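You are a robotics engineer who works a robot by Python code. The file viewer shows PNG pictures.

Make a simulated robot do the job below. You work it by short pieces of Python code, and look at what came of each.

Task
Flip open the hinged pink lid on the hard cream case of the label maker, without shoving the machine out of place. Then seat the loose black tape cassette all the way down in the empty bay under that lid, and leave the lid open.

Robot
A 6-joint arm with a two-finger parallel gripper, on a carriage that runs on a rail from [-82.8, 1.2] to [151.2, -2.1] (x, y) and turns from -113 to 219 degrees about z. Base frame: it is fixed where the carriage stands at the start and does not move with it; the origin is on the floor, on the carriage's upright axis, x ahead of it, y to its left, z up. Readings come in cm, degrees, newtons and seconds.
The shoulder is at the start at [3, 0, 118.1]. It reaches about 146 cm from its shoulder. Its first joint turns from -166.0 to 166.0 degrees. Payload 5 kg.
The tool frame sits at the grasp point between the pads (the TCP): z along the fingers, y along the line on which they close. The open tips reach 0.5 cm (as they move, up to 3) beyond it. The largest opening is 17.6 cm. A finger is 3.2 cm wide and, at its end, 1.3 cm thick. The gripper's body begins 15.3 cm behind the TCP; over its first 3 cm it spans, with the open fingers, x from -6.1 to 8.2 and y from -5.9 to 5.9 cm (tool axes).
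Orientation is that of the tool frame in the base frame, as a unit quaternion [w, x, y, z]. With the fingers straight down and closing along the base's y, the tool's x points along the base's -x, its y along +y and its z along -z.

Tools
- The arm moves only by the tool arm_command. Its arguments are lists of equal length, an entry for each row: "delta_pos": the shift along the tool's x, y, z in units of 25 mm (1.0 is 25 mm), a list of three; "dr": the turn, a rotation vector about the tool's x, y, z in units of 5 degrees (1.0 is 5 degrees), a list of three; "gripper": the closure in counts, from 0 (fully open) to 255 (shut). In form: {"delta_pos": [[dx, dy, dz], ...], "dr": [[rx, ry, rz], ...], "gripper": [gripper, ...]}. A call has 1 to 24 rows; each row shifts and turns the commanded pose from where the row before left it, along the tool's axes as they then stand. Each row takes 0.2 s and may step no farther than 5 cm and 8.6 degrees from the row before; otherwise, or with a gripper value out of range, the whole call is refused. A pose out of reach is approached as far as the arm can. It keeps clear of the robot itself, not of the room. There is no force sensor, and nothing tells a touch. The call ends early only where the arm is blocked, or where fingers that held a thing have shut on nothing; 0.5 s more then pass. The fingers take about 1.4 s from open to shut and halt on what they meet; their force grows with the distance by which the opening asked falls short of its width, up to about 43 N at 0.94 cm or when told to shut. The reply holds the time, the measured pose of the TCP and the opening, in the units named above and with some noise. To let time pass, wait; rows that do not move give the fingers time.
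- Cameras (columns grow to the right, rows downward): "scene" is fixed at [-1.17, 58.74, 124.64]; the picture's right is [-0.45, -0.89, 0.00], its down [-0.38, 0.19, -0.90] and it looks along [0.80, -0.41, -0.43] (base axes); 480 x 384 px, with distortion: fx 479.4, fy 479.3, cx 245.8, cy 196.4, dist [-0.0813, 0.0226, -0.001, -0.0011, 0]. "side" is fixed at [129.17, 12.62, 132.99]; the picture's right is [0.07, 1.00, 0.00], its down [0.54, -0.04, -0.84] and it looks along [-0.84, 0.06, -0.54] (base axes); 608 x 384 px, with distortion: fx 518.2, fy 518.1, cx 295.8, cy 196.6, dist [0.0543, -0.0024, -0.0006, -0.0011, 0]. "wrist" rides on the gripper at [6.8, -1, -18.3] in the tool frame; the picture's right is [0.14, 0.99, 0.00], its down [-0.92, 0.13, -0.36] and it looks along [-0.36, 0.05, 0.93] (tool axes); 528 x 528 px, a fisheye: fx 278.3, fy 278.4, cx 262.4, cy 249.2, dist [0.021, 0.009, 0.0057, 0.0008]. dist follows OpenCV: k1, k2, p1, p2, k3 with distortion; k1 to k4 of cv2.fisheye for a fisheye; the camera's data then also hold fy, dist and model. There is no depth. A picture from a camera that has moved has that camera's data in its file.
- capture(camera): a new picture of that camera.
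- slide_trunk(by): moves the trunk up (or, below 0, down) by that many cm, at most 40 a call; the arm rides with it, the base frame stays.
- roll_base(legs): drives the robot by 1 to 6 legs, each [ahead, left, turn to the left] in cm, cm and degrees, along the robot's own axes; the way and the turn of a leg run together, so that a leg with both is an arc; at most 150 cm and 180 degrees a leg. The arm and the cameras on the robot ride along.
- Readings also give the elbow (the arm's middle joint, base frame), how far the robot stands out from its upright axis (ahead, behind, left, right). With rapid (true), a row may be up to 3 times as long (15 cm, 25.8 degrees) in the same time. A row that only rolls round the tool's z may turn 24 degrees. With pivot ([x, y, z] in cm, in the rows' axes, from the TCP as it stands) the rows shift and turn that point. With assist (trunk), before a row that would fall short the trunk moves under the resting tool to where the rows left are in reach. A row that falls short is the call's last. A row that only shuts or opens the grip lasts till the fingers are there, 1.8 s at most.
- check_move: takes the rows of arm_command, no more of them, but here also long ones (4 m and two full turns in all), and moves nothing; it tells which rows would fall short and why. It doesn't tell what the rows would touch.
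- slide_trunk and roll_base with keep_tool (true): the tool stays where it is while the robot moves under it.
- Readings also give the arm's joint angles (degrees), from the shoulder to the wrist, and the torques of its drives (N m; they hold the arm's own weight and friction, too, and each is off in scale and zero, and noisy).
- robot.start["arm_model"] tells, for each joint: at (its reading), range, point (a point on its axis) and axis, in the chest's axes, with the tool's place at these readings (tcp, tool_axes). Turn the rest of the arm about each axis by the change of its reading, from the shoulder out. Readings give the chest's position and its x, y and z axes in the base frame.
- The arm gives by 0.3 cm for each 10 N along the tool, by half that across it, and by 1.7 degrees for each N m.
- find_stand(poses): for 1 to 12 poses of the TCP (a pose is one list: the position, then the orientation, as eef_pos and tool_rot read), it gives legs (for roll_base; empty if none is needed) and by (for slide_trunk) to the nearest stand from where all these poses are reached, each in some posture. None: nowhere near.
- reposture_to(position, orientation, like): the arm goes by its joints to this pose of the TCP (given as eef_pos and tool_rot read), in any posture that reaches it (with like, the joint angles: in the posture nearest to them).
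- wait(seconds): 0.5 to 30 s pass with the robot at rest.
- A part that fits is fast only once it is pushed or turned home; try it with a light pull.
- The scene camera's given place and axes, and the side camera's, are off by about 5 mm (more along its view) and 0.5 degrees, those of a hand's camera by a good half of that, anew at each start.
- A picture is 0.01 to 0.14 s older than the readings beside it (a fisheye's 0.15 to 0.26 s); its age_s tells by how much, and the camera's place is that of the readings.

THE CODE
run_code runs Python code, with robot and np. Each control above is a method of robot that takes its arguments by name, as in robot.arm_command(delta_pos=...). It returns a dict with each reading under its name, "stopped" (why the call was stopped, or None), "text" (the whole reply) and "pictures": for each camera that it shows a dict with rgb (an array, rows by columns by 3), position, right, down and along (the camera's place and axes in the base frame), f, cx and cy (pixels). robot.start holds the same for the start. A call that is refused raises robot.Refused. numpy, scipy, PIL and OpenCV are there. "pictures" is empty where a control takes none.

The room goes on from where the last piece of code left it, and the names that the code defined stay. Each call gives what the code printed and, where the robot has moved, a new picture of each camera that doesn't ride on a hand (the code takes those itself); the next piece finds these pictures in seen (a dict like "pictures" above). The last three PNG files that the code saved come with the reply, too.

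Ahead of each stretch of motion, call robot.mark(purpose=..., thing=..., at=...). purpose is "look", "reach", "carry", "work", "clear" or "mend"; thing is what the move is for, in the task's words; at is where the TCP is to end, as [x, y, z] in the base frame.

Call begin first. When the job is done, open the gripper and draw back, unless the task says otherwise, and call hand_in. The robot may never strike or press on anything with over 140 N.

Request:
begin()

```text
The code runs in /workdir/runs/start0.
clock: 0.0
eef_pos: [75.29, -6.03, 103.15]
tool_rot: [0.0, 0.0, 1.0, 0.0]
gripper_width: 17.62
joint angles: [4.8, 33.2, 0.0, 107.6, 0.0, 39.2, -4.8]
joint torques: [-1.97, -53.96, 4.19, -14.64, -0.14, -0.02, -0.34]
elbow: [42.16, -3.14, 170.03]
trunk travel left (down, up): [-14.8, 20.2]
robot x, y, heading: [0.3, -0.06, 0.1]
stands out: [174.3, 106.0, 34.2, 24.7]
chest position: [-0.02, -0.1, 118.1]
chest axes: [[1.0, 0.0, 0.0], [0.0, 1.0, 0.0], [0.0, 0.0, 1.0]]
at 0 s; pictures: scene, side
```

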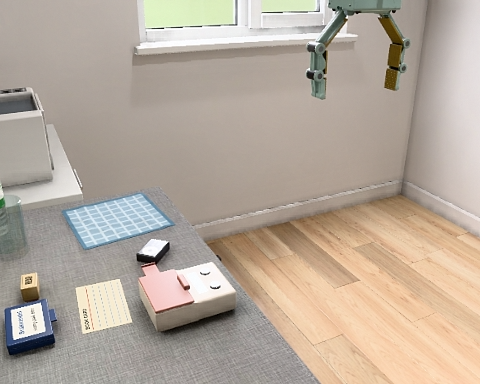

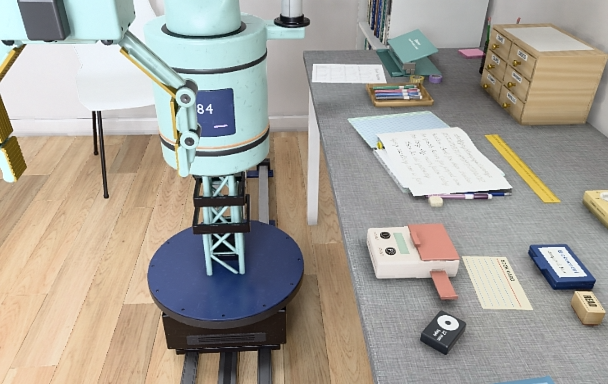

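```python
import cv2, json
from PIL import Image
print({k:v for k,v in robot.start.items() if k not in('pictures',)})
P=robot.start['pictures']
for c in P:
    print(c,{k:v for k,v in P[c].items() if k!='rgb'})
def crop(pic,box,s,name):
    im=Image.fromarray(pic['rgb'] if isinstance(pic,dict) else pic).crop(box)
    im=im.resize((im.width*s,im.height*s),Image.BICUBIC); im.save(name)
crop(P['scene'],(110,220,260,350),7,'a.png')
crop(P['side'],(350,205,500,365),6,'b.png')
w=robot.capture(camera='wrist')
print(w['text'])
Image.fromarray(w['pictures']['wrist']['rgb']).save('c.png')
print({k:v for k,v in w['pictures']['wrist'].items() if k!='rgb'})
```

```text
{'stopped': None, 'text': 'clock: 0.0\neef_pos: [75.29, -6.03, 103.15]\ntool_rot: [0.0, 0.0, 1.0, 0.0]\ngripper_width: 17.62\njoint angles: [4.8, 33.2, 0.0, 107.6, 0.0, 39.2, -4.8]\njoint torques: [-1.97, -53.96, 4.19, -14.64, -0.14, -0.02, -0.34]\nelbow: [42.16, -3.14, 170.03]\ntrunk travel left (down, up): [-14.8, 20.2]\nrobot x, y, heading: [0.3, -0.06, 0.1]\nstands out: [174.3, 106.0, 34.2, 24.7]\nchest position: [-0.02, -0.1, 118.1]\nchest axes: [[1.0, 0.0, 0.0], [0.0, 1.0, 0.0], [0.0, 0.0, 1.0]]', 'clock': 0.0, 'eef_pos': [75.29, -6.03, 103.15], 'tool_rot': [0.0, 0.0, 1.0, 0.0], 'gripper_width': 17.62, 'joint angles': [4.8, 33.2, 0.0, 107.6, 0.0, 39.2, -4.8], 'joint torques': [-1.97, -53.96, 4.19, -14.64, -0.14, -0.02, -0.34], 'elbow': [42.16, -3.14, 170.03], 'trunk travel left (down, up)': [-14.8, 20.2], 'robot x, y, heading': [0.3, -0.06, 0.1], 'stands out': [174.3, 106.0, 34.2, 24.7], 'chest position': [-0.02, -0.1, 118.1], 'chest axes': [[1.0, 0.0, 0.0], [0.0, 1.0, 0.0], [0.0, 0.0, 1.0]], 'arm_model': {'at': [4.78, 33.18, 0.0, 107.64, -0.01, 39.18, -4.78], 'range': [[-164.0, 164.0], [-84.0, 118.0], [0.0, 0.0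], [2.0, 147.0], [-164.0, 164.0], [-115.0, 115.0], [-172.0, 172.0]], 'point': [[3.0, 0.0, -17.8], [3.0, 0.0, 0.0], [13.63, -0.89, 16.31], [42.18, -3.28, 51.91], [55.13, -4.36, 43.08], [75.27, -6.04, 18.29], [75.27, -6.04, 11.29]], 'axis': [[0.0, 0.0, -1.0], [0.0833, 0.9965, 0.0], [0.0, 0.0, 0.0], [0.0833, 0.9965, 0.0], [0.6296, -0.0526, -0.7751], [0.0832, 0.9965, -0.0001], [0.0, -0.0001, -1.0]], 'slides': [False, False, False, False, False, False, False], 'tcp': [75.27, -6.04, -15.01], 'tool_axes': [[-1.0, -0.0001, 0.0], [-0.0001, 1.0, -0.0001], [0.0, -0.0001, -1.0]]}}
scene {'position': array([ -1.17,  58.74, 124.64]), 'right': array([-0.4545, -0.8908,  0.    ]), 'down': array([-0.3819,  0.1949, -0.9034]), 'along': array([ 0.8047, -0.4106, -0.4288]), 'f': 479.4, 'cx': 245.8, 'cy': 196.4, 'fy': 479.3, 'dist': array([-0.0813,  0.0226, -0.001 , -0.0011,  0.    ]), 'model': 'radial', 'age_s': 0.086}
wrist {'position': array([ 68.51,  -7.14, 121.41]), 'right': array([-0.1377,  0.9905, -0.0012]), 'down': array([0.9234, 0.1288, 0.3617]), 'along': array([ 0.3585,  0.0486, -0.9323]), 'f': 278.3, 'cx': 262.4, 'cy': 249.2, 'fy': 278.4, 'dist': array([0.021 , 0.009 , 0.0057, 0.0008]), 'model': 'fisheye', 'age_s': 0.19}
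side {'position': array([129.17,  12.62, 132.99]), 'right': array([0.0671, 0.9977, 0.    ]), 'down': array([ 0.5403, -0.0363, -0.8407]), 'along': array([-0.8388,  0.0564, -0.5415]), 'f': 518.2, 'cx': 295.8, 'cy': 196.6, 'fy': 518.1, 'dist': array([ 0.0543, -0.0024, -0.0006, -0.0011,  0.    ]), 'model': 'radial', 'age_s': 0.103}
taken
{'position': array([ 68.51,  -7.14, 121.41]), 'right': array([-0.1377,  0.9905, -0.0012]), 'down': array([0.9234, 0.1288, 0.3617]), 'along': array([ 0.3585,  0.0486, -0.9323]), 'f': 278.3, 'cx': 262.4, 'cy': 249.2, 'fy': 278.4, 'dist': array([0.021 , 0.009 , 0.0057, 0.0008]), 'model': 'fisheye', 'age_s': 0.19}
at 0 s; pictures: a.png, b.png, c.png
```

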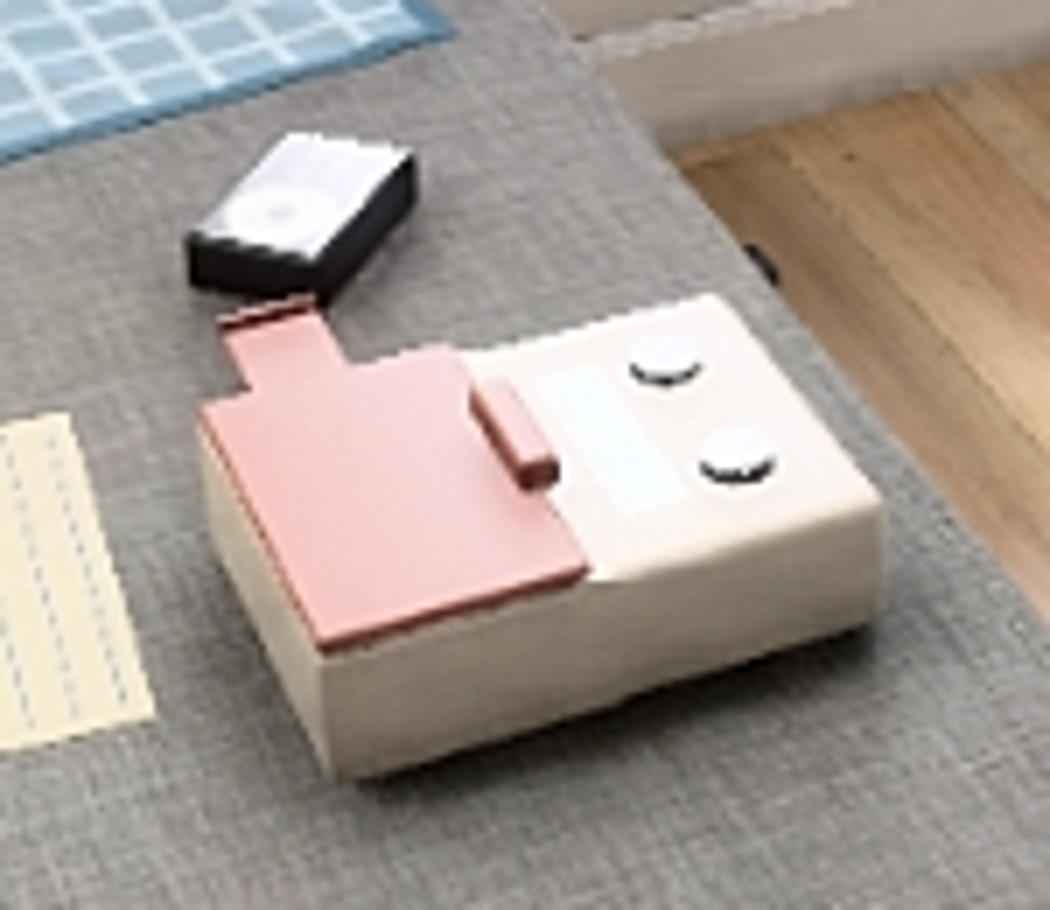

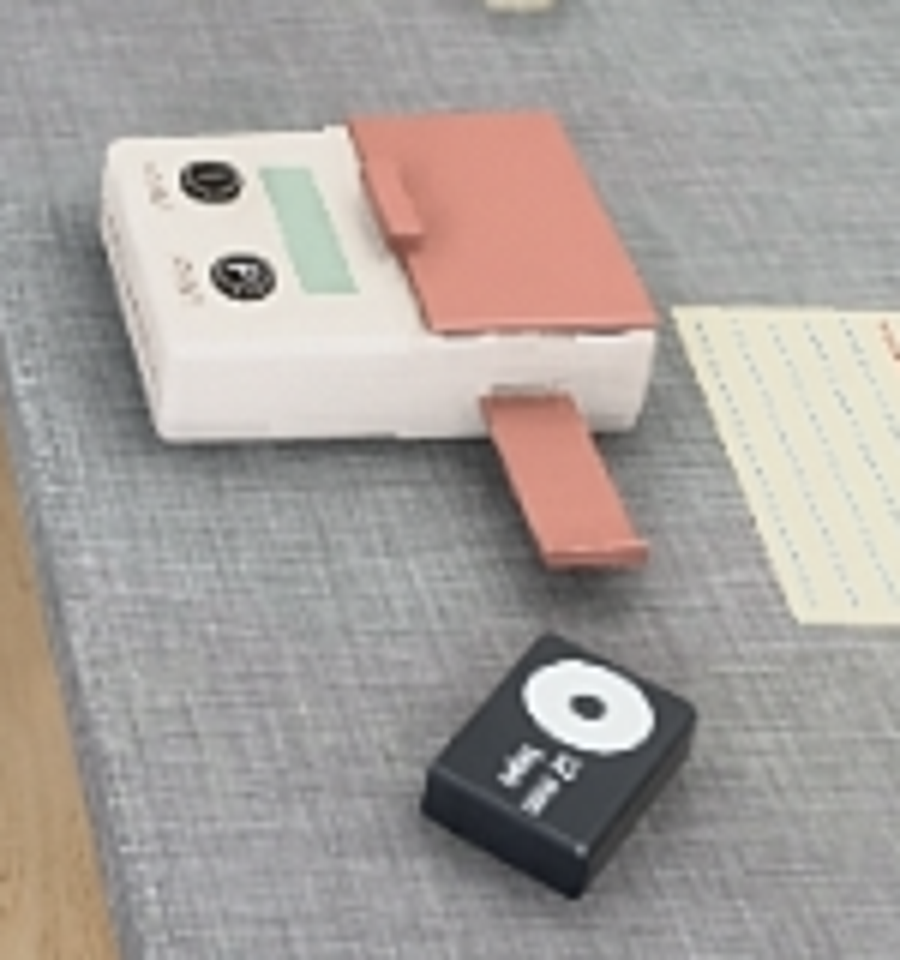

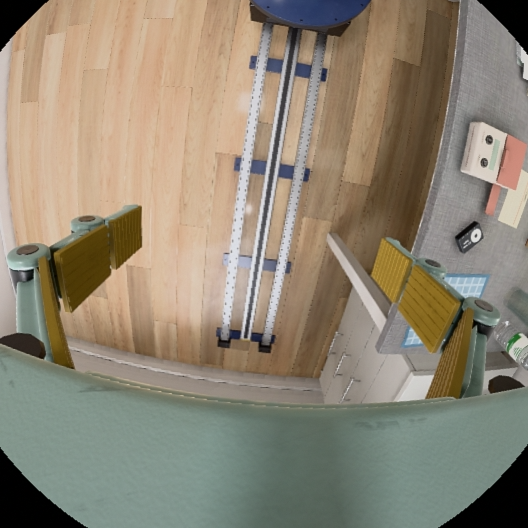

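```python
from scipy.spatial.transform import Rotation as Rot
from scipy.optimize import least_squares
def KD(p): return np.array([[p['f'],0,p['cx']],[0,p['fy'],p['cy']],[0,0,1.]]),np.array(p['dist'],float)
def Rc(p): return np.array([p['right'],p['down'],p['along']],float)
def proj(p,X):
    X=np.atleast_2d(np.array(X,float)); Y=(X-p['position'])@Rc(p).T
    K,D=KD(p)
    if p['model']=='fisheye':
        r=np.hypot(Y[:,0],Y[:,1]); th=np.arctan2(r,Y[:,2]); td=th*(1+D[0]*th**2+D[1]*th**4+D[2]*th**6+D[3]*th**8)
        return np.c_[K[0,0]*td*Y[:,0]/r+K[0,2],K[1,1]*td*Y[:,1]/r+K[1,2]]
    return cv2.projectPoints(Y.reshape(-1,1,3),np.zeros(3),np.zeros(3),K,D)[0].reshape(-1,2)
def ray(p,uv):
    K,D=KD(p); uv=np.array(uv,float).reshape(-1,1,2)
    n=(cv2.fisheye.undistortPoints(uv,K,D) if p['model']=='fisheye' else cv2.undistortPoints(uv,K,D)).reshape(2)
    d=np.array([n[0],n[1],1])@Rc(p); return d/np.linalg.norm(d)
def onz(p,uv,z):
    d=ray(p,uv); return p['position']+d*(z-p['position'][2])/d[2]
def tri(obs):
    A=np.zeros((3,3));b=np.zeros(3)
    for p,uv in obs:
        d=ray(p,uv);M=np.eye(3)-np.outer(d,d);A+=M;b+=M@p['position']
    X=np.linalg.solve(A,b)
    return X,[np.round(proj(p,X)[0]-uv,1) for p,uv in obs]
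np.set_printoptions(precision=2,suppress=True)
S0,D0,W0=P['scene'],P['side'],w['pictures']['wrist']
fa=lambda x,y:(110+(x+.5)/7-.5,220+(y+.5)/7-.5)
fb=lambda x,y:(350+(x+.5)/6-.5,205+(y+.5)/6-.5)
pts={'lid -x+y':((322,643),(552,113)),'lid +x+y':((201,405),(657,322)),'lid+x-y':((450,345),(432,328)),'lid -x-y':((590,565),(348,118)),
'case +x-y':((712,293),(160,350)),'case-x-y':((884,505),(108,140)),
'tray+y':((219,320),(648,545)),'tray-y':((314,295),(545,550)),
'cas a':((188,236),(697,708)),'cas b':((316,260),(549,634)),'cas c':((414,150),(427,772)),'cas d':((292,132),(582,853)),
'btnP':((665,358),(243,274)),'btnI':((737,453),(211,180)),
'tab +x+y':((472,383),(423,234)),'tab -x-y':((556,458),(364,160))}
for k,(a,b) in pts.items(): print(k,*tri([(S0,fa(*a)),(D0,fb(*b))]))
crop(W0,(440,110,528,270),6,'c.png')
```

```text
lid -x+y [55.48 44.34 78.5 ] [array([3.9, 0. ]), array([3.4, 0.2])]
lid +x+y [65.19 44.24 78.52] [array([3.6, 0.2]), array([3.8, 0.1])]
lid+x-y [65.1  38.07 78.48] [array([ 3.4, -0.1]), array([3.6, 0.5])]
lid -x-y [55.47 38.19 78.53] [array([ 3.8, -0.3]), array([3.3, 0.5])]
case +x-y [65.13 30.87 77.96] [array([ 4.6, -0.6]), array([4.9, 1.2])]
case-x-y [55.36 31.04 77.9 ] [array([ 3.6, -0.7]), array([3.2, 0.9])]
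tray+y [71.6  42.17 76.5 ] [array([3.3, 0.2]), array([4. , 0.2])]
tray-y [71.65 39.54 76.49] [array([3.7, 0.1]), array([4.5, 0.4])]
cas a [76.71 41.68 76.03] [array([2.9, 0.2]), array([3.9, 0.2])]
cas b [74.07 38.87 76.  ] [array([3.1, 0.1]), array([3.9, 0.4])]
cas c [78.4  34.61 76.01] [array([ 3.1, -0. ]), array([4.3, 0.7])]
cas d [80.95 37.47 75.98] [array([2.7, 0.1]), array([4. , 0.4])]
btnP [62.42 33.5  78.38] [array([ 3.5, -0.4]), array([3.6, 0.7])]
btnI [58.09 33.51 78.38] [array([ 3.6, -0.5]), array([3.3, 0.8])]
tab +x+y [62.11 38.52 79.35] [array([ 3.5, -0.1]), array([3.5, 0.4])]
tab -x-y [58.54 37.78 79.28] [array([ 3.6, -0.3]), array([3.4, 0.5])]
at 0 s; pictures: c.png
```

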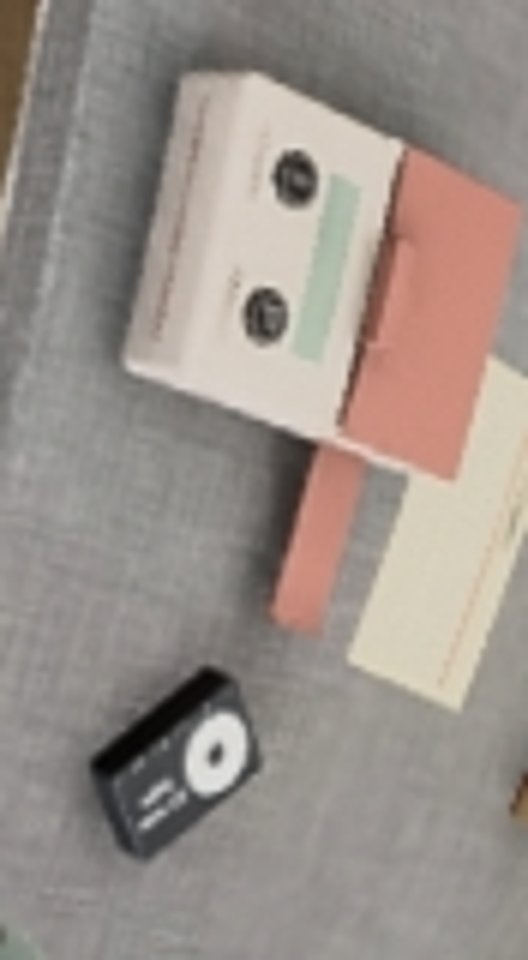

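```python
crop(S0,(290,0,420,110),8,'a.png')
crop(D0,(0,0,220,200),5,'b.png')
def avg(cam,n=8):
    ps=[robot.capture(camera=cam)['pictures'][cam] for _ in range(n)]
    p=dict(ps[-1]); p['rgb']=np.mean([q['rgb'].astype(float) for q in ps],0).round().astype(np.uint8)
    for k in('position','right','down','along'): p[k]=np.mean([q[k] for q in ps],0)
    return p
S0=avg('scene');D0=avg('side');W0=avg('wrist')
im=[Image.fromarray(S0['rgb']).crop((168,264,200,296)).resize((512,512),Image.LANCZOS),Image.fromarray(D0['rgb']).crop((400,222,432,254)).resize((512,512),Image.LANCZOS),Image.fromarray(W0['rgb']).crop((488,143,520,175)).resize((512,512),Image.LANCZOS)]
Image.fromarray(np.hstack([np.array(i) for i in im])).save('c.png')
print(robot.capture(camera='wrist').keys())
```

```text
dict_keys(['stopped', 'text', 'taken', 'pictures'])
at 0 s; pictures: a.png, b.png, c.png
```

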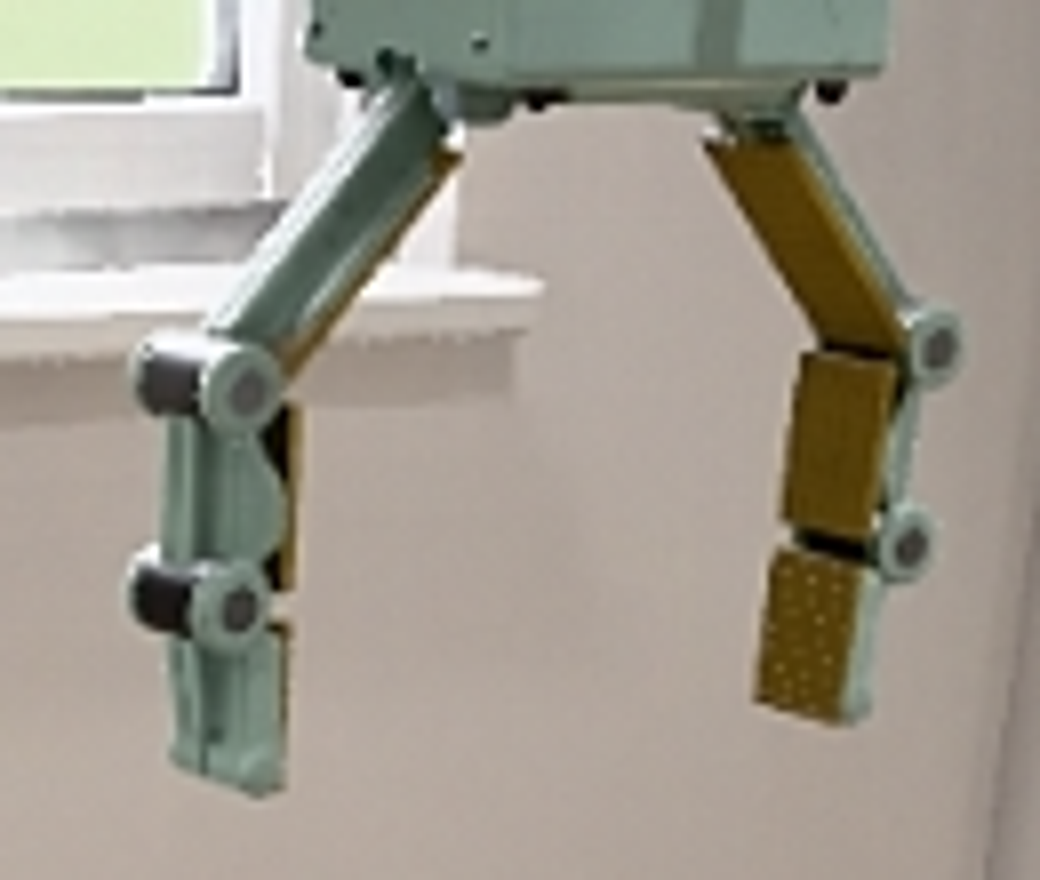

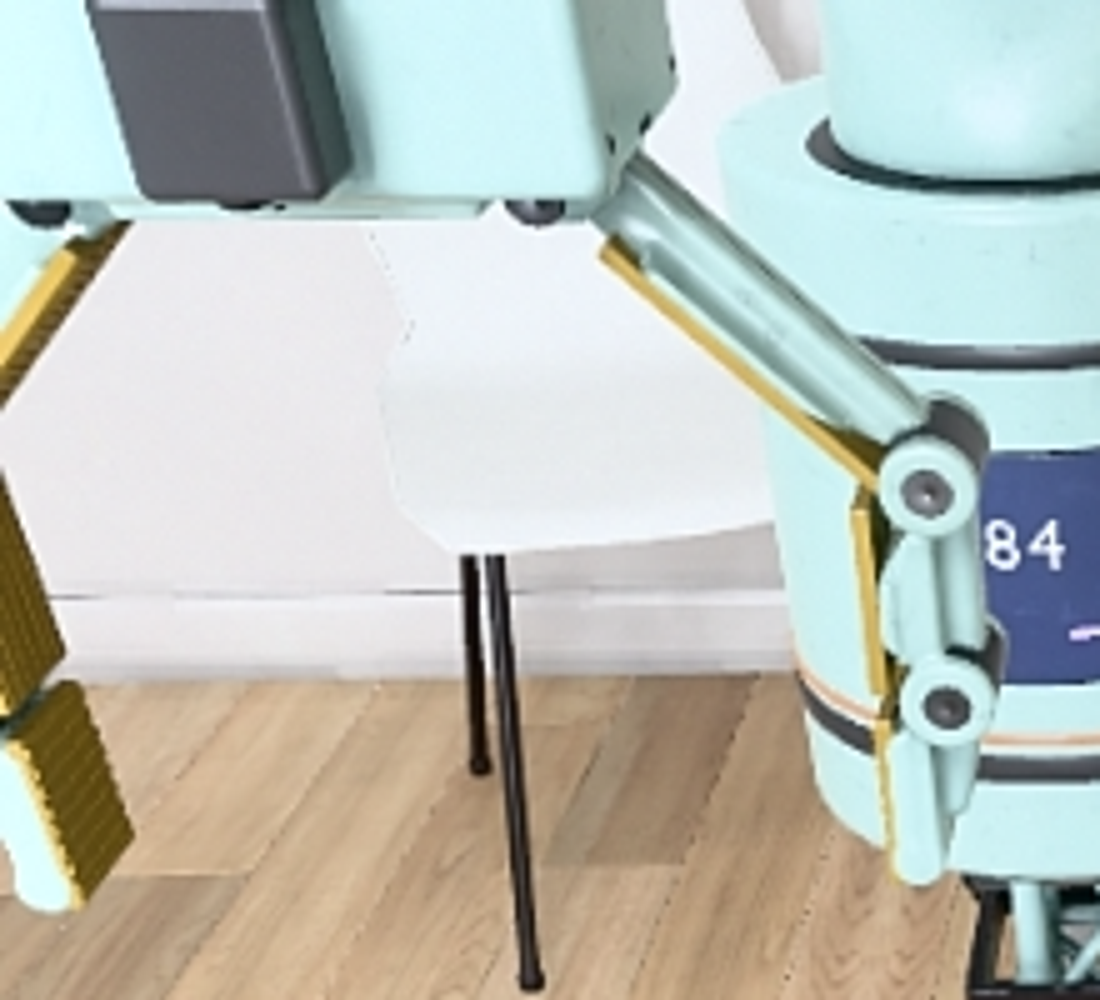

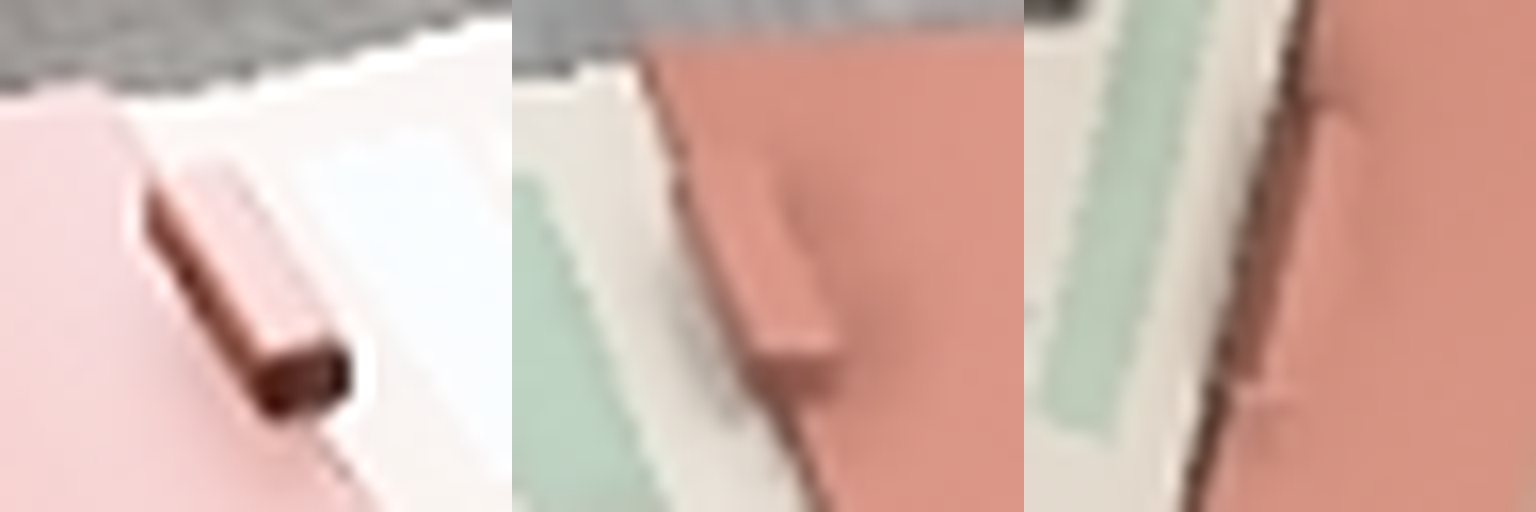

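```python
def q2R(q): return Rot.from_quat([q[1],q[2],q[3],q[0]])
def R2q(R): q=R.as_quat(); return [q[3],q[0],q[1],q[2]]
cmd=dict(p=np.array(robot.start['eef_pos']),R=q2R(robot.start['tool_rot']),g=0)
def mkrows(poses,gs,p=None,R=None):
    p=cmd['p'] if p is None else p; R=cmd['R'] if R is None else R
    dp,dr=[],[]
    for (p1,R1) in poses:
        dp.append((R.inv().apply(np.array(p1)-p)/2.5).tolist()); dr.append(((R.inv()*R1).as_rotvec(degrees=True)/5).tolist()); p,R=np.array(p1),R1
    if np.isscalar(gs): gs=[gs]*len(poses)
    return dict(delta_pos=dp,dr=dr,gripper=[int(round(g)) for g in gs])
log=[]
def run(poses,gs=None,**kw):
    if gs is None: gs=cmd['g']
    rows=mkrows(poses,gs); r=robot.arm_command(**rows,**kw)
    cmd.update(p=np.array(poses[-1][0],float),R=poses[-1][1],g=rows['gripper'][-1]); log.append(r)
    print('stopped',r['stopped'],'t',r['clock'],'pos',r['eef_pos'],'err',np.array(r['eef_pos'])-cmd['p'],'rot err',(q2R(r['tool_rot'])*cmd['R'].inv()).as_rotvec(degrees=True),'w',r['gripper_width'])
    print(' q',r['joint angles'],'tau',r['joint torques'])
    return r
def ease(n,a=.3):
    t=np.arange(1,n+1)/n; v=1/(1-a)
    return np.where(t<a,v*t*t/(2*a),np.where(t>1-a,1-v*(1-t)**2/(2*a),v*(t-a/2)))
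def line(p1,R1,n,ctrl=(),p0=None,R0=None):
    p0=cmd['p'] if p0 is None else p0; R0=cmd['R'] if R0 is None else R0
    rv=(R0.inv()*R1).as_rotvec(); out=[]
    for s in ease(n):
        c=[np.array(x,float) for x in [p0,*ctrl,p1]]
        while len(c)>1: c=[a+(b-a)*s for a,b in zip(c[:-1],c[1:])]
        out.append((c[0],R0*Rot.from_rotvec(rv*s)))
    return out
Rdown=q2R([0,0,1,0])
def Rtool(yaw,tilt=0): # yaw 0: tool x = -Y base ; tilt>0: fingers point toward +Y
    return Rot.from_euler('z',yaw,degrees=True)*Rot.from_euler('x',tilt,degrees=True)*Rot.from_euler('z',90,degrees=True)*Rdown
print(Rtool(0,40).as_matrix())
pre=np.array([60.3,33.5,88.5])
path=line(pre,Rtool(-.6,40),19,ctrl=[(63,22,99)])
print(robot.check_move(**mkrows(path,168))['text'])
print(robot.check_move(**mkrows([(pre,Rtool(0,40)),((60.3,37.5,82),Rtool(0,40)),((60.3,42.7,86),Rtool(0,-10)),((60.3,49,84.5),Rtool(0,-62))],168))['text'])
```

```text
[[-0.   -1.   -0.  ]
 [-0.77  0.    0.64]
 [-0.64  0.   -0.77]]
every row is in reach
would fall short: row 2 (row 2: joint 6 at its end (1 is at the shoulder); short by 3.7 cm and 1.0 degrees; another posture of the arm reaches the last pose; with assist the robot looks for a place from which the rows are in reach)
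at 0 s; pictures: scene, side
```

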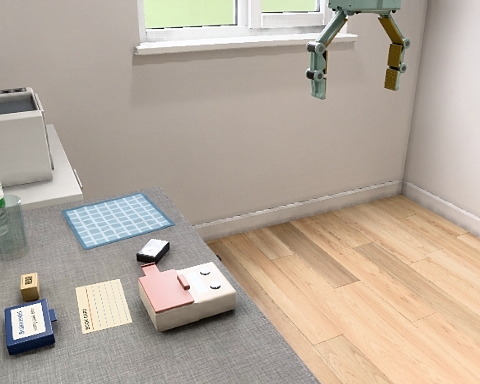

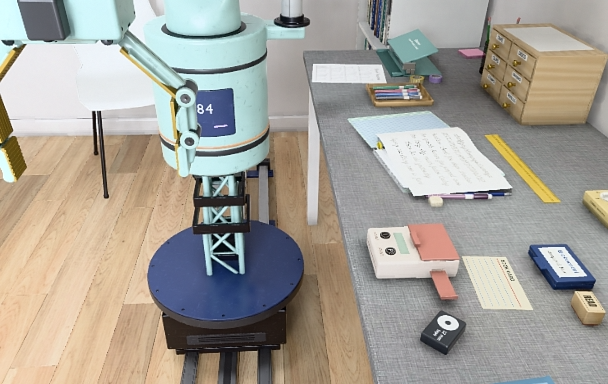

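```python
AM=robot.start['arm_model']
def fk(q,chest=np.array([-0.02,-0.1,118.1])):
    p=np.array(AM['tcp'],float); R=Rot.from_matrix(np.array(AM['tool_axes']).T)
    for i in range(6,-1,-1):
        ax=np.array(AM['axis'][i],float)
        if not ax.any(): continue
        r=Rot.from_rotvec(ax/np.linalg.norm(ax)*np.radians(q[i]-AM['at'][i])); c=np.array(AM['point'][i])
        p=c+r.apply(p-c); R=r*R
    return p+chest,R
def ik(p,R,q0,chest=np.array([-0.02,-0.1,118.1])):
    ex=lambda x:np.r_[x[:2],0,x[2:]]
    def f(x):
        a,b=fk(ex(x),chest); return np.r_[a-p,(b*R.inv()).as_rotvec()*30]
    s=least_squares(f,np.delete(np.array(q0,float),2)); return ex(s.x),s.cost
q=robot.start['joint angles']
for p_,R_ in path[::3]:
    q,c=ik(p_,R_,q); print(p_,q,round(c,3))
H=np.array([60.3,44.3,78.3]); g0=np.array([60.3,37.5,82])
for a in range(0,111,10):
    r=Rot.from_euler('x',-a,degrees=True); q,c=ik(H+r.apply(g0-H),r*Rtool(0,40),q); print(a,H+r.apply(g0-H),q,round(c,3))
```

```text
[ 75.13  -5.66 103.09] [  4.51  33.01   0.   108.01   0.35  38.8   -5.35] 0.0
[ 72.8  -0.3 102.2] [  1.9   31.15   0.   113.89   6.81  32.21 -16.6 ] 0.0
[68.55  9.85 99.94] [ -3.05  29.83   0.   123.28  31.29  21.89 -52.38] 0.0
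[64.85 19.33 96.85] [  -7.31   32.14    0.    129.53   72.69   21.01 -108.71] 0.0
[62.12 27.13 93.12] [ -10.22   37.67    0.    131.6    94.25   29.4  -148.23] 0.0
[60.65 32.08 89.72] [ -11.69   43.44    0.    130.18   96.95   36.86 -166.84] 0.0
[60.3 33.5 88.5] [ -12.06   45.51    0.    129.11   96.22   39.11 -171.66] 0.0
0 [60.3 37.5 82. ] [ -15.78   52.12    0.    126.62  104.32   39.67 -178.11] 0.0
10 [60.3  38.25 83.12] [ -20.73   48.08    0.    125.23   99.1    28.26 -166.7 ] 0.0
20 [60.3  39.18 84.1 ] [ -25.94   45.48    0.    122.4    80.6    18.16 -142.74] 0.0
30 [60.3  40.26 84.9 ] [-31.1   44.48   0.   118.31  35.85  14.7  -93.47] 0.0
40 [60.3  41.47 85.51] [-35.95  45.06   0.   113.14   0.    21.81 -54.06] 0.0
50 [60.3  42.76 85.89] [-40.32  47.07   0.   107.09 -14.02  33.14 -37.45] 0.0
60 [60.3  44.1  86.04] [-44.12  50.32   0.   100.32 -20.17  45.4  -29.64] 0.0
70 [60.3  45.45 85.96] [-47.33  54.59   0.    92.96 -23.62  57.75 -25.47] 0.0
80 [60.3  46.76 85.64] [-49.98  59.7    0.    85.11 -26.1   69.98 -23.24] 0.0
90 [60.3 48.  85.1] [-52.09  65.48   0.    76.82 -28.38  82.01 -22.3 ] 0.0
100 [60.3  49.12 84.35] [-53.71  71.82   0.    68.11 -30.92  93.83 -22.46] 0.0
110 [60.3  50.1  83.42] [-54.87  78.63   0.    58.93 -34.12 105.44 -23.76] 0.0
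at 0 s; pictures: none, as the robot has not moved
```

```python
pre=np.array([60.3,35.0,87.2]); Rg=Rtool(-.6,30)
path=line(pre,Rg,19,ctrl=[(62,26,100)])
g0=np.array([60.3,37.95,82])
arc=[(H+Rot.from_euler('x',-a,degrees=True).apply(g0-H),Rot.from_euler('x',-a,degrees=True)*Rg) for a in range(0,106,7)]
ck=robot.check_move(**mkrows([(pre,Rg)]+arc,168))['text']; print(ck)
if 'every row' in ck:
    robot.mark(purpose='reach',thing='tab of the pink lid',at=g0.tolist())
    r=run(path,np.minimum(170,np.arange(1,20)*12))
    W1=avg('wrist');S1=avg('scene');D1=avg('side');r1=r
    crop(W1,(0,0,528,528),2,'a.png')
```

```text
every row is in reach
stopped None t 4.3 pos [60.3, 35.01, 87.18] err [ 0.    0.01 -0.02] rot err [ 0.1  -0.   -0.32] w 6.04
 q [-17.7, 43.9, 0.0, 127.3, 92.8, 28.5, -162.0] tau [-3.03, -53.58, 4.39, -5.94, 0.21, 1.66, -0.4]
at 4 s; pictures: scene, side, a.png
```

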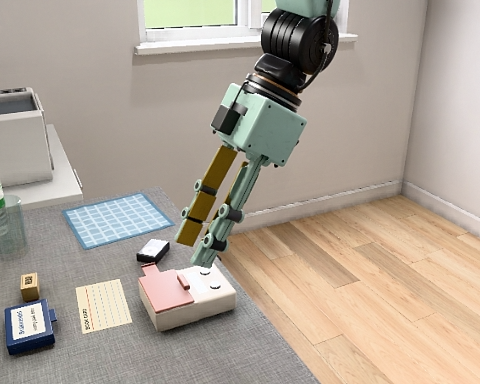

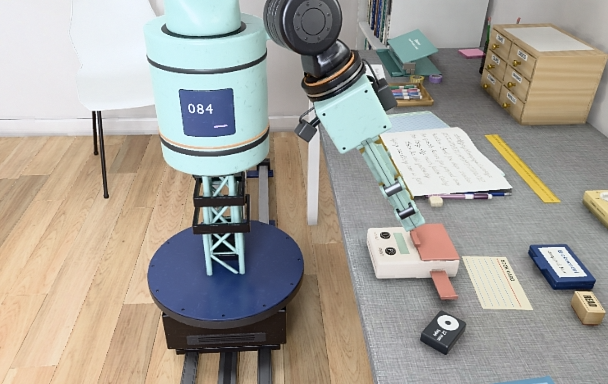

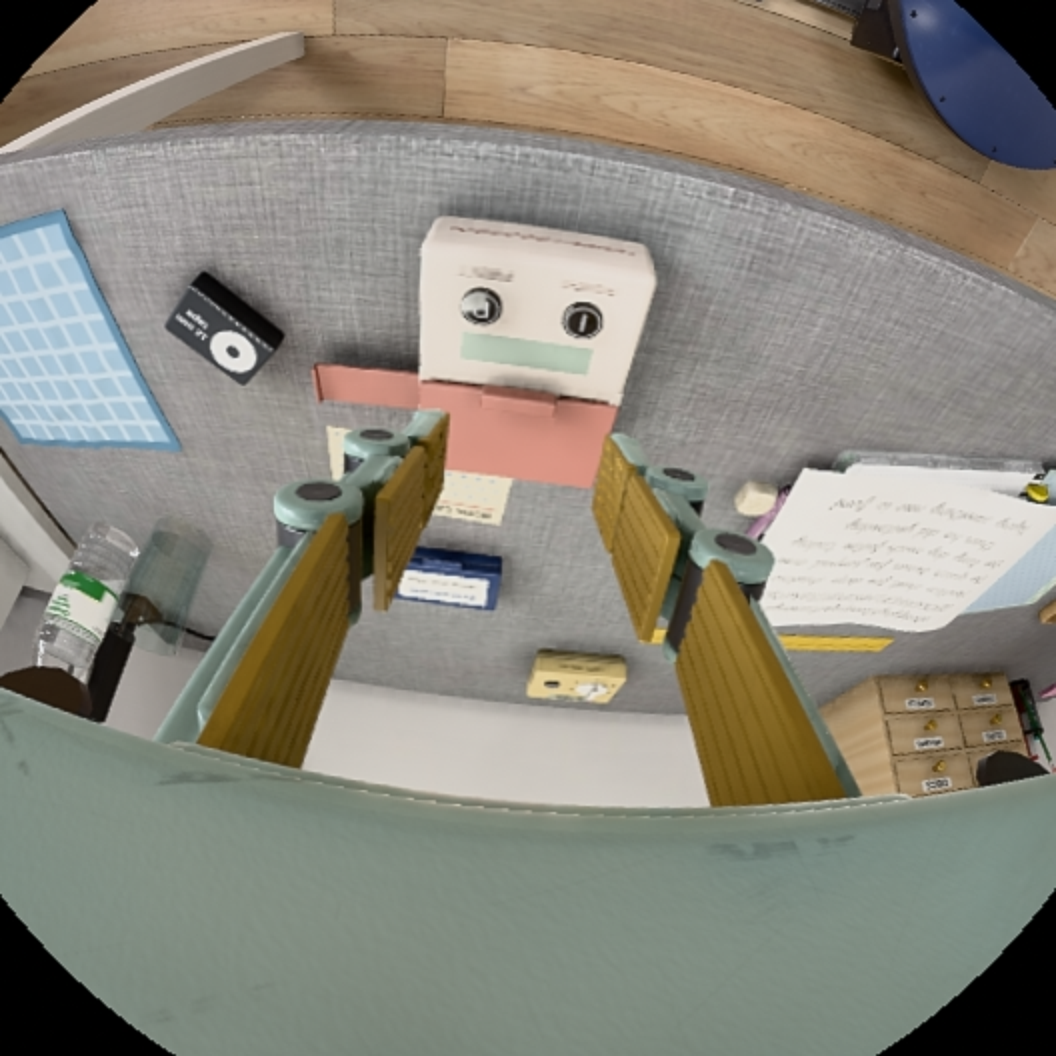

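```python
crop(W1,(130,95,400,325),4,'a.png')
crop(S1,(130,170,260,340),7,'b.png')
crop(D1,(355,165,475,305),8,'c.png')
print(onz(W1,(250,352),74.2))
```

```text
[ 57.7  100.49  74.2 ]
at 4 s; pictures: a.png, b.png, c.png
```

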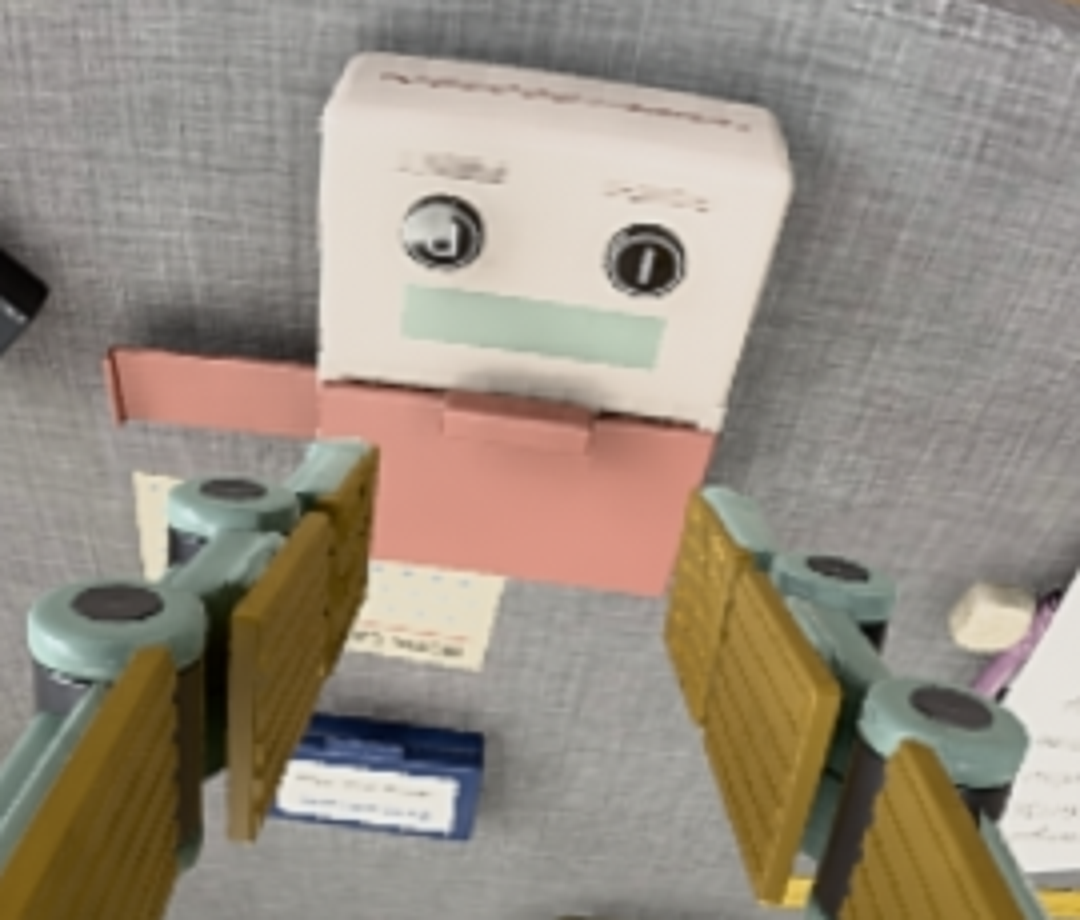

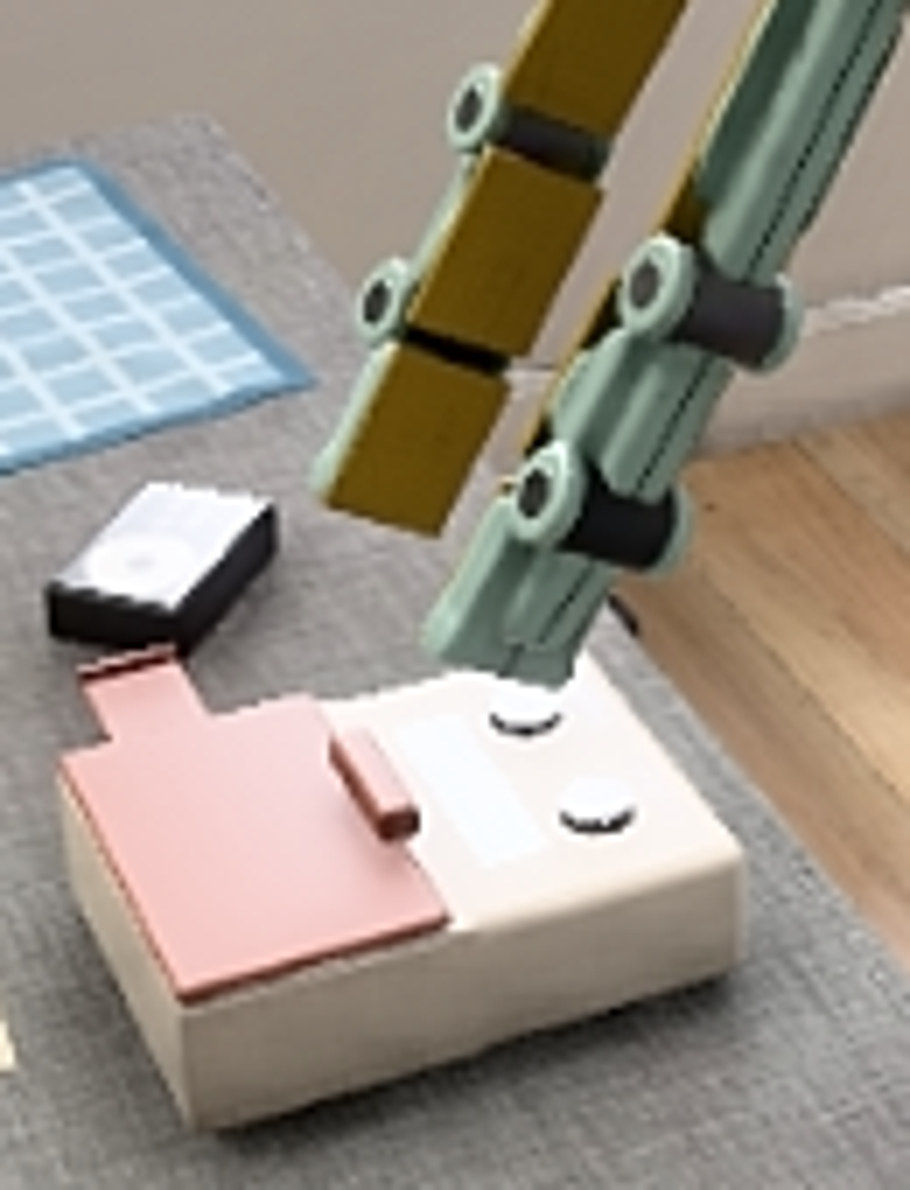

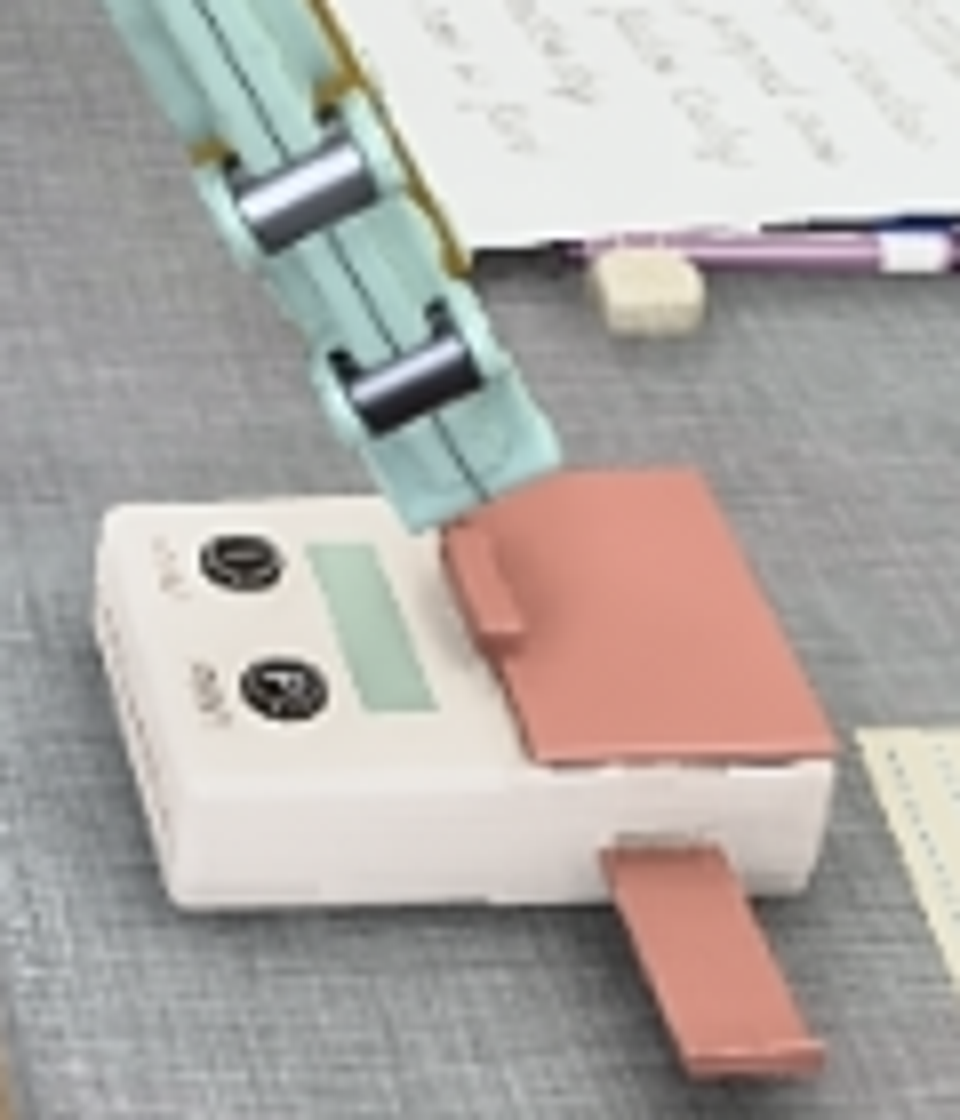

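```python
crop(W1,(70,125,170,205),10,'a.png')
def multi(items,name):
    ims=[np.array(Image.fromarray(p['rgb']).crop(b).resize(((b[2]-b[0])*s,(b[3]-b[1])*s),Image.BICUBIC)) for p,b,s in items]
    Image.fromarray(np.hstack(ims)).save(name)
multi([(W0,(0,190,160,330),4),(W0,(360,190,520,330),4)],'b.png')
crop(W1,(200,140,320,250),9,'c.png')
```

```text
at 4 s; pictures: a.png, b.png, c.png
```

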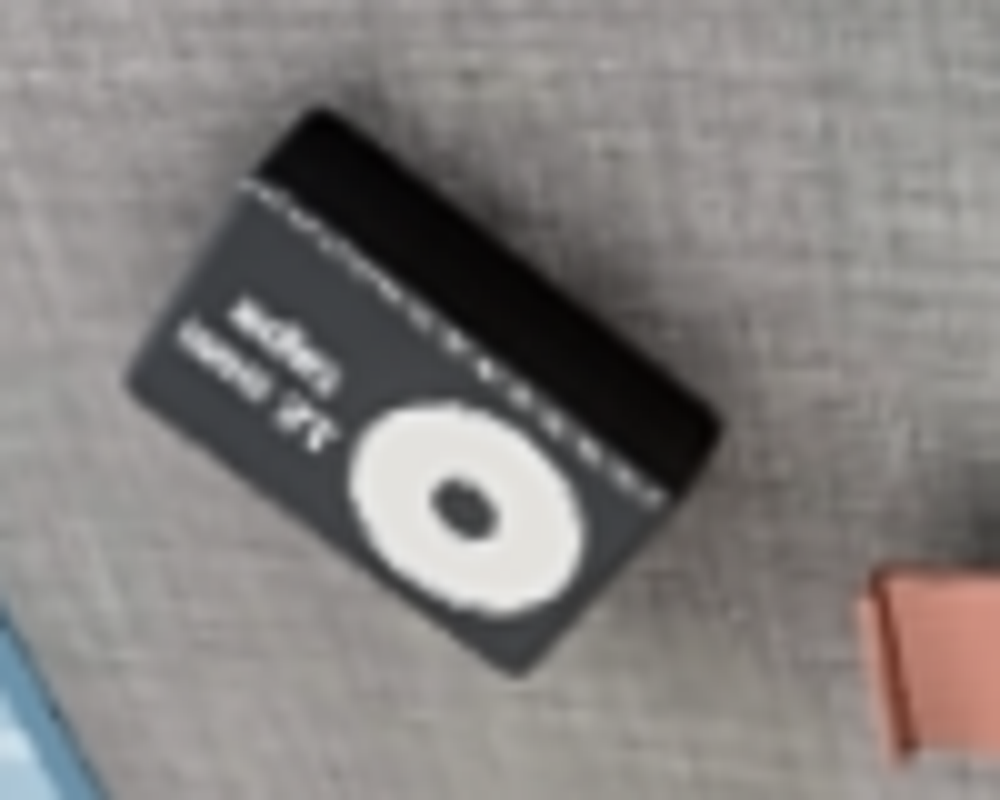

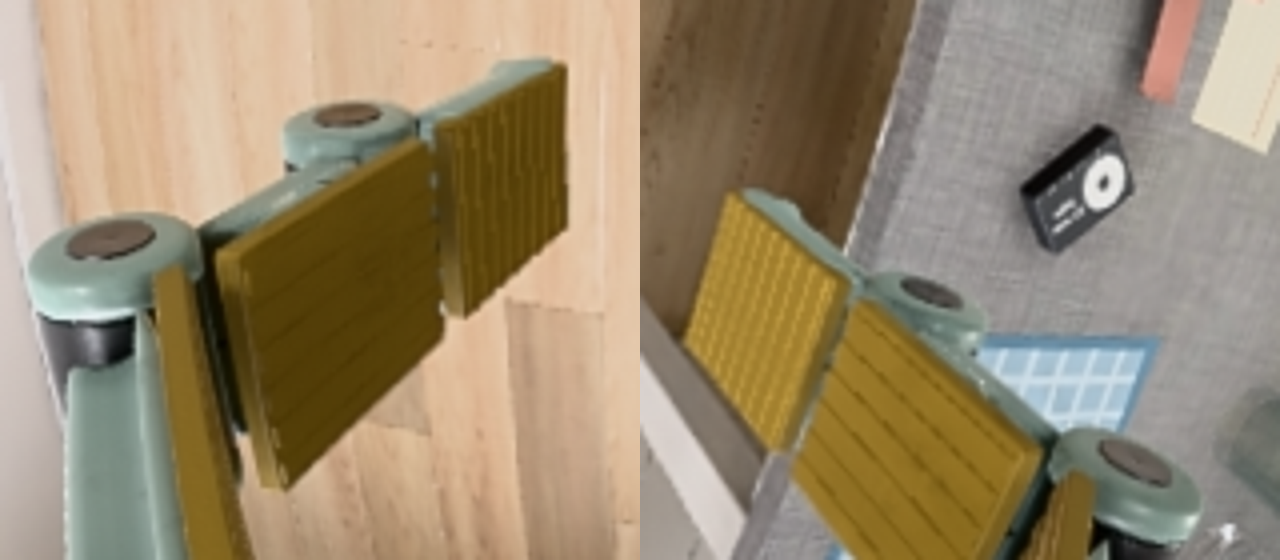

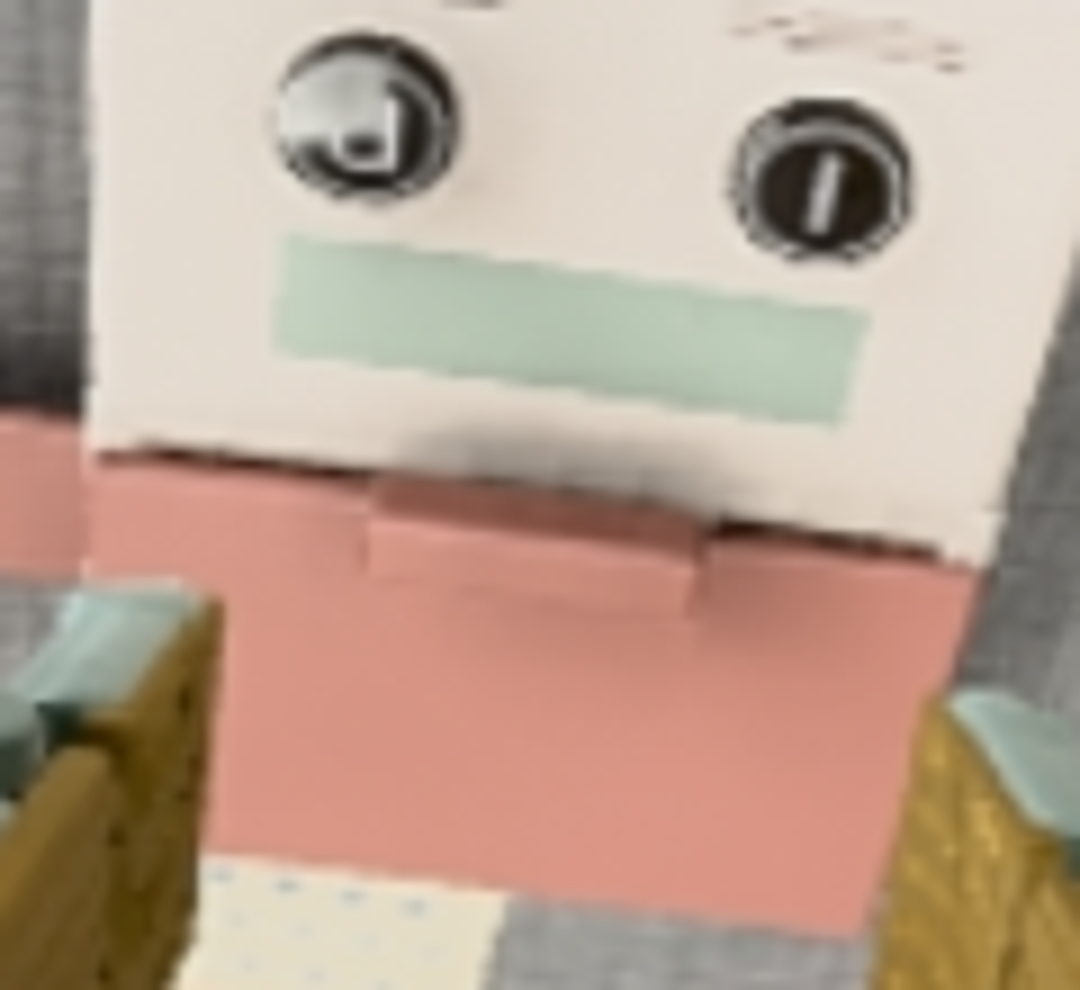

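```python
def F(x0,y0,s): return lambda x,y:(x0+(x+.5)/s-.5,y0+(y+.5)/s-.5)
# tool poses
TP={0:(np.array(robot.start['eef_pos']),q2R(robot.start['tool_rot']),17.62),1:(np.array(r1['eef_pos']),q2R(r1['tool_rot']),r1['gripper_width'])}
print(r1['tool_rot'])
for k,Wk in((0,W0),(1,W1)):
    print(TP[k][1].inv().apply(Wk['position']-TP[k][0]),np.round(TP[k][1].inv().apply(Rc(Wk)),4).tolist())
VIEW={'S':S1,'D':D1,'W0':W0,'W1':W1}
OBS=[]
def add(view,f,d,sig=.4):
    for k,uv in d.items(): OBS.append((view,k,np.array(f(*uv)),sig))
# finger features: (pose,kind,sx,sy)
add('S',F(290,0,8),{(0,'k2',1,1):(247,388),(0,'k1',1,1):(239,607),(0,'k2',1,-1):(938,346),(0,'k1',1,-1):(911,545),(0,'tip',1,-1):(838,724),(0,'tip',-1,-1):(753,702)})
add('D',F(0,0,5),{(0,'k2',-1,1):(926,491),(0,'k1',-1,1):(947,706),(0,'tip',1,-1):(135,836),(0,'tip',-1,-1):(84,908)})
add('W0',F(0,190,4),{(0,'k2',1,-1):(110,238),(0,'k1',1,-1):(347,115),(0,'tip',1,-1):(568,63),(0,'tip',-1,-1):(568,227)})
add('W0',F(200,190,4),{(0,'k2',1,1):(1135,462),(0,'k1',1,1):(931,292),(0,'tip',1,1):(728,191),(0,'tip',-1,1):(683,342)})
add('W1',F(130,95,4),{(1,'k2',1,-1):(117,603),(1,'k1',1,-1):(233,489),(1,'k2',1,1):(952,706),(1,'k1',1,1):(836,569),(1,'tip',1,-1):(379,447),(1,'tip',1,1):(694,490),(1,'tip',-1,1):(664,636),(1,'tip',-1,-1):(368,592),
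 'card+x-y':(135,472),'card-x-y':(507,576),'card-x+y':(482,670)})
add('S',F(130,170,7),{(1,'k2',-1,-1):(469,107),(1,'k1',-1,-1):(376,301),(1,'k2',-1,1):(645,286),(1,'k1',-1,1):(535,494),(1,'tip',-1,-1):(325,504),(1,'tip',1,-1):(439,538),
 'lid-x+y':(182,993),'lid+x+y':(60,755),'lid+x-y':(312,694),'lid-x-y':(447,913),'tab-x+y':(381,815),'tab-x-y':(416,804),'tab+x+y':(333,733),'tab+x-y':(366,725),
 'tray+y':(79,668),'tray-y':(174,644),'reel':(141,563),'btnP':(525,706),'btnI':(597,802),'mat-x-y':(316,383),'mat+x-y':(84,156)})
add('S',fa,{'card+x-y':(66,412),'card-x-y':(156,715)})
add('D',F(355,165,8),{'lid-x+y':(697,470),'lid+x+y':(837,748),'lid+x-y':(535,754),'tab+x+y':(523,631),'tab+x-y':(480,632),'tab-x-y':(446,527),
 'disp-x-y':(305,544),'disp-x+y':(372,542),'disp+x+y':(440,710),'disp+x-y':(367,713),'btnP':(286,686),'btnI':(242,560),'tray+y':(824,1042),'tray-y':(687,1048),'card-x-y':(856,730)})
add('D',fb,{'reel':(589,706),'card+x-y':(800,622)})
add('W1',F(200,140,9),{'disp+x-y':(281,233),'disp+x+y':(271,351),'disp-x-y':(872,312),'disp-x+y':(843,428),'btnP':(364,128),'btnI':(821,189),'lid+x-y':(91,466),'lid-x-y':(981,572),'lid-x+y':(862,939),
 'tab+x-y':(371,518),'tab-x-y':(699,560),'tab+x+y':(367,574),'tab-x+y':(689,615)})
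add('W1',F(70,125,10),{'reel':(465,509),'tray-y':(862,600),'tray+y':(895,768)})
add('W0',F(440,110,6),{'reel':(217,753),'btnP':(268,317),'btnI':(297,180),'disp-x-y':(332,172),'disp-x+y':(360,186),'disp+x-y':(293,353),'disp+x+y':(321,363),'lid-x+y':(521,203),'lid+x+y':(456,481),'lid+x-y':(346,436),'lid-x-y':(410,148),'card+x-y':(348,660),'card+x+y':(461,712)},.6)
I=lambda x,y:(x,y)
add('W1',F(0,0,2),{'mat-x-y':(182,451),'mat+x-y':(63,209)},.7)
# the mat corner seen in the wrist view: decide by projection
print(onz(W1,(91,225),74.2),onz(W1,(31,104),74.2),onz(S1,F(130,170,7)(316,383),74.2),onz(S1,(84,249),74.2))
```

```text
[0.185, -0.677, 0.688, 0.182]
[  6.78  -1.11 -18.26] [[0.1377, 0.9905, 0.0012], [-0.9234, 0.1288, -0.3617], [-0.3585, 0.0486, 0.9323]]
[  6.75  -0.93 -18.29] [[0.1416, 0.9899, -0.0025], [-0.9225, 0.131, -0.3633], [-0.3593, 0.0538, 0.9317]]
[86.86 50.8  74.2 ] [88.79 30.08 74.2 ] [87.87 30.78 74.2 ] [86.28 50.58 74.2 ]
at 4 s; pictures: none, as the robot has not moved
```

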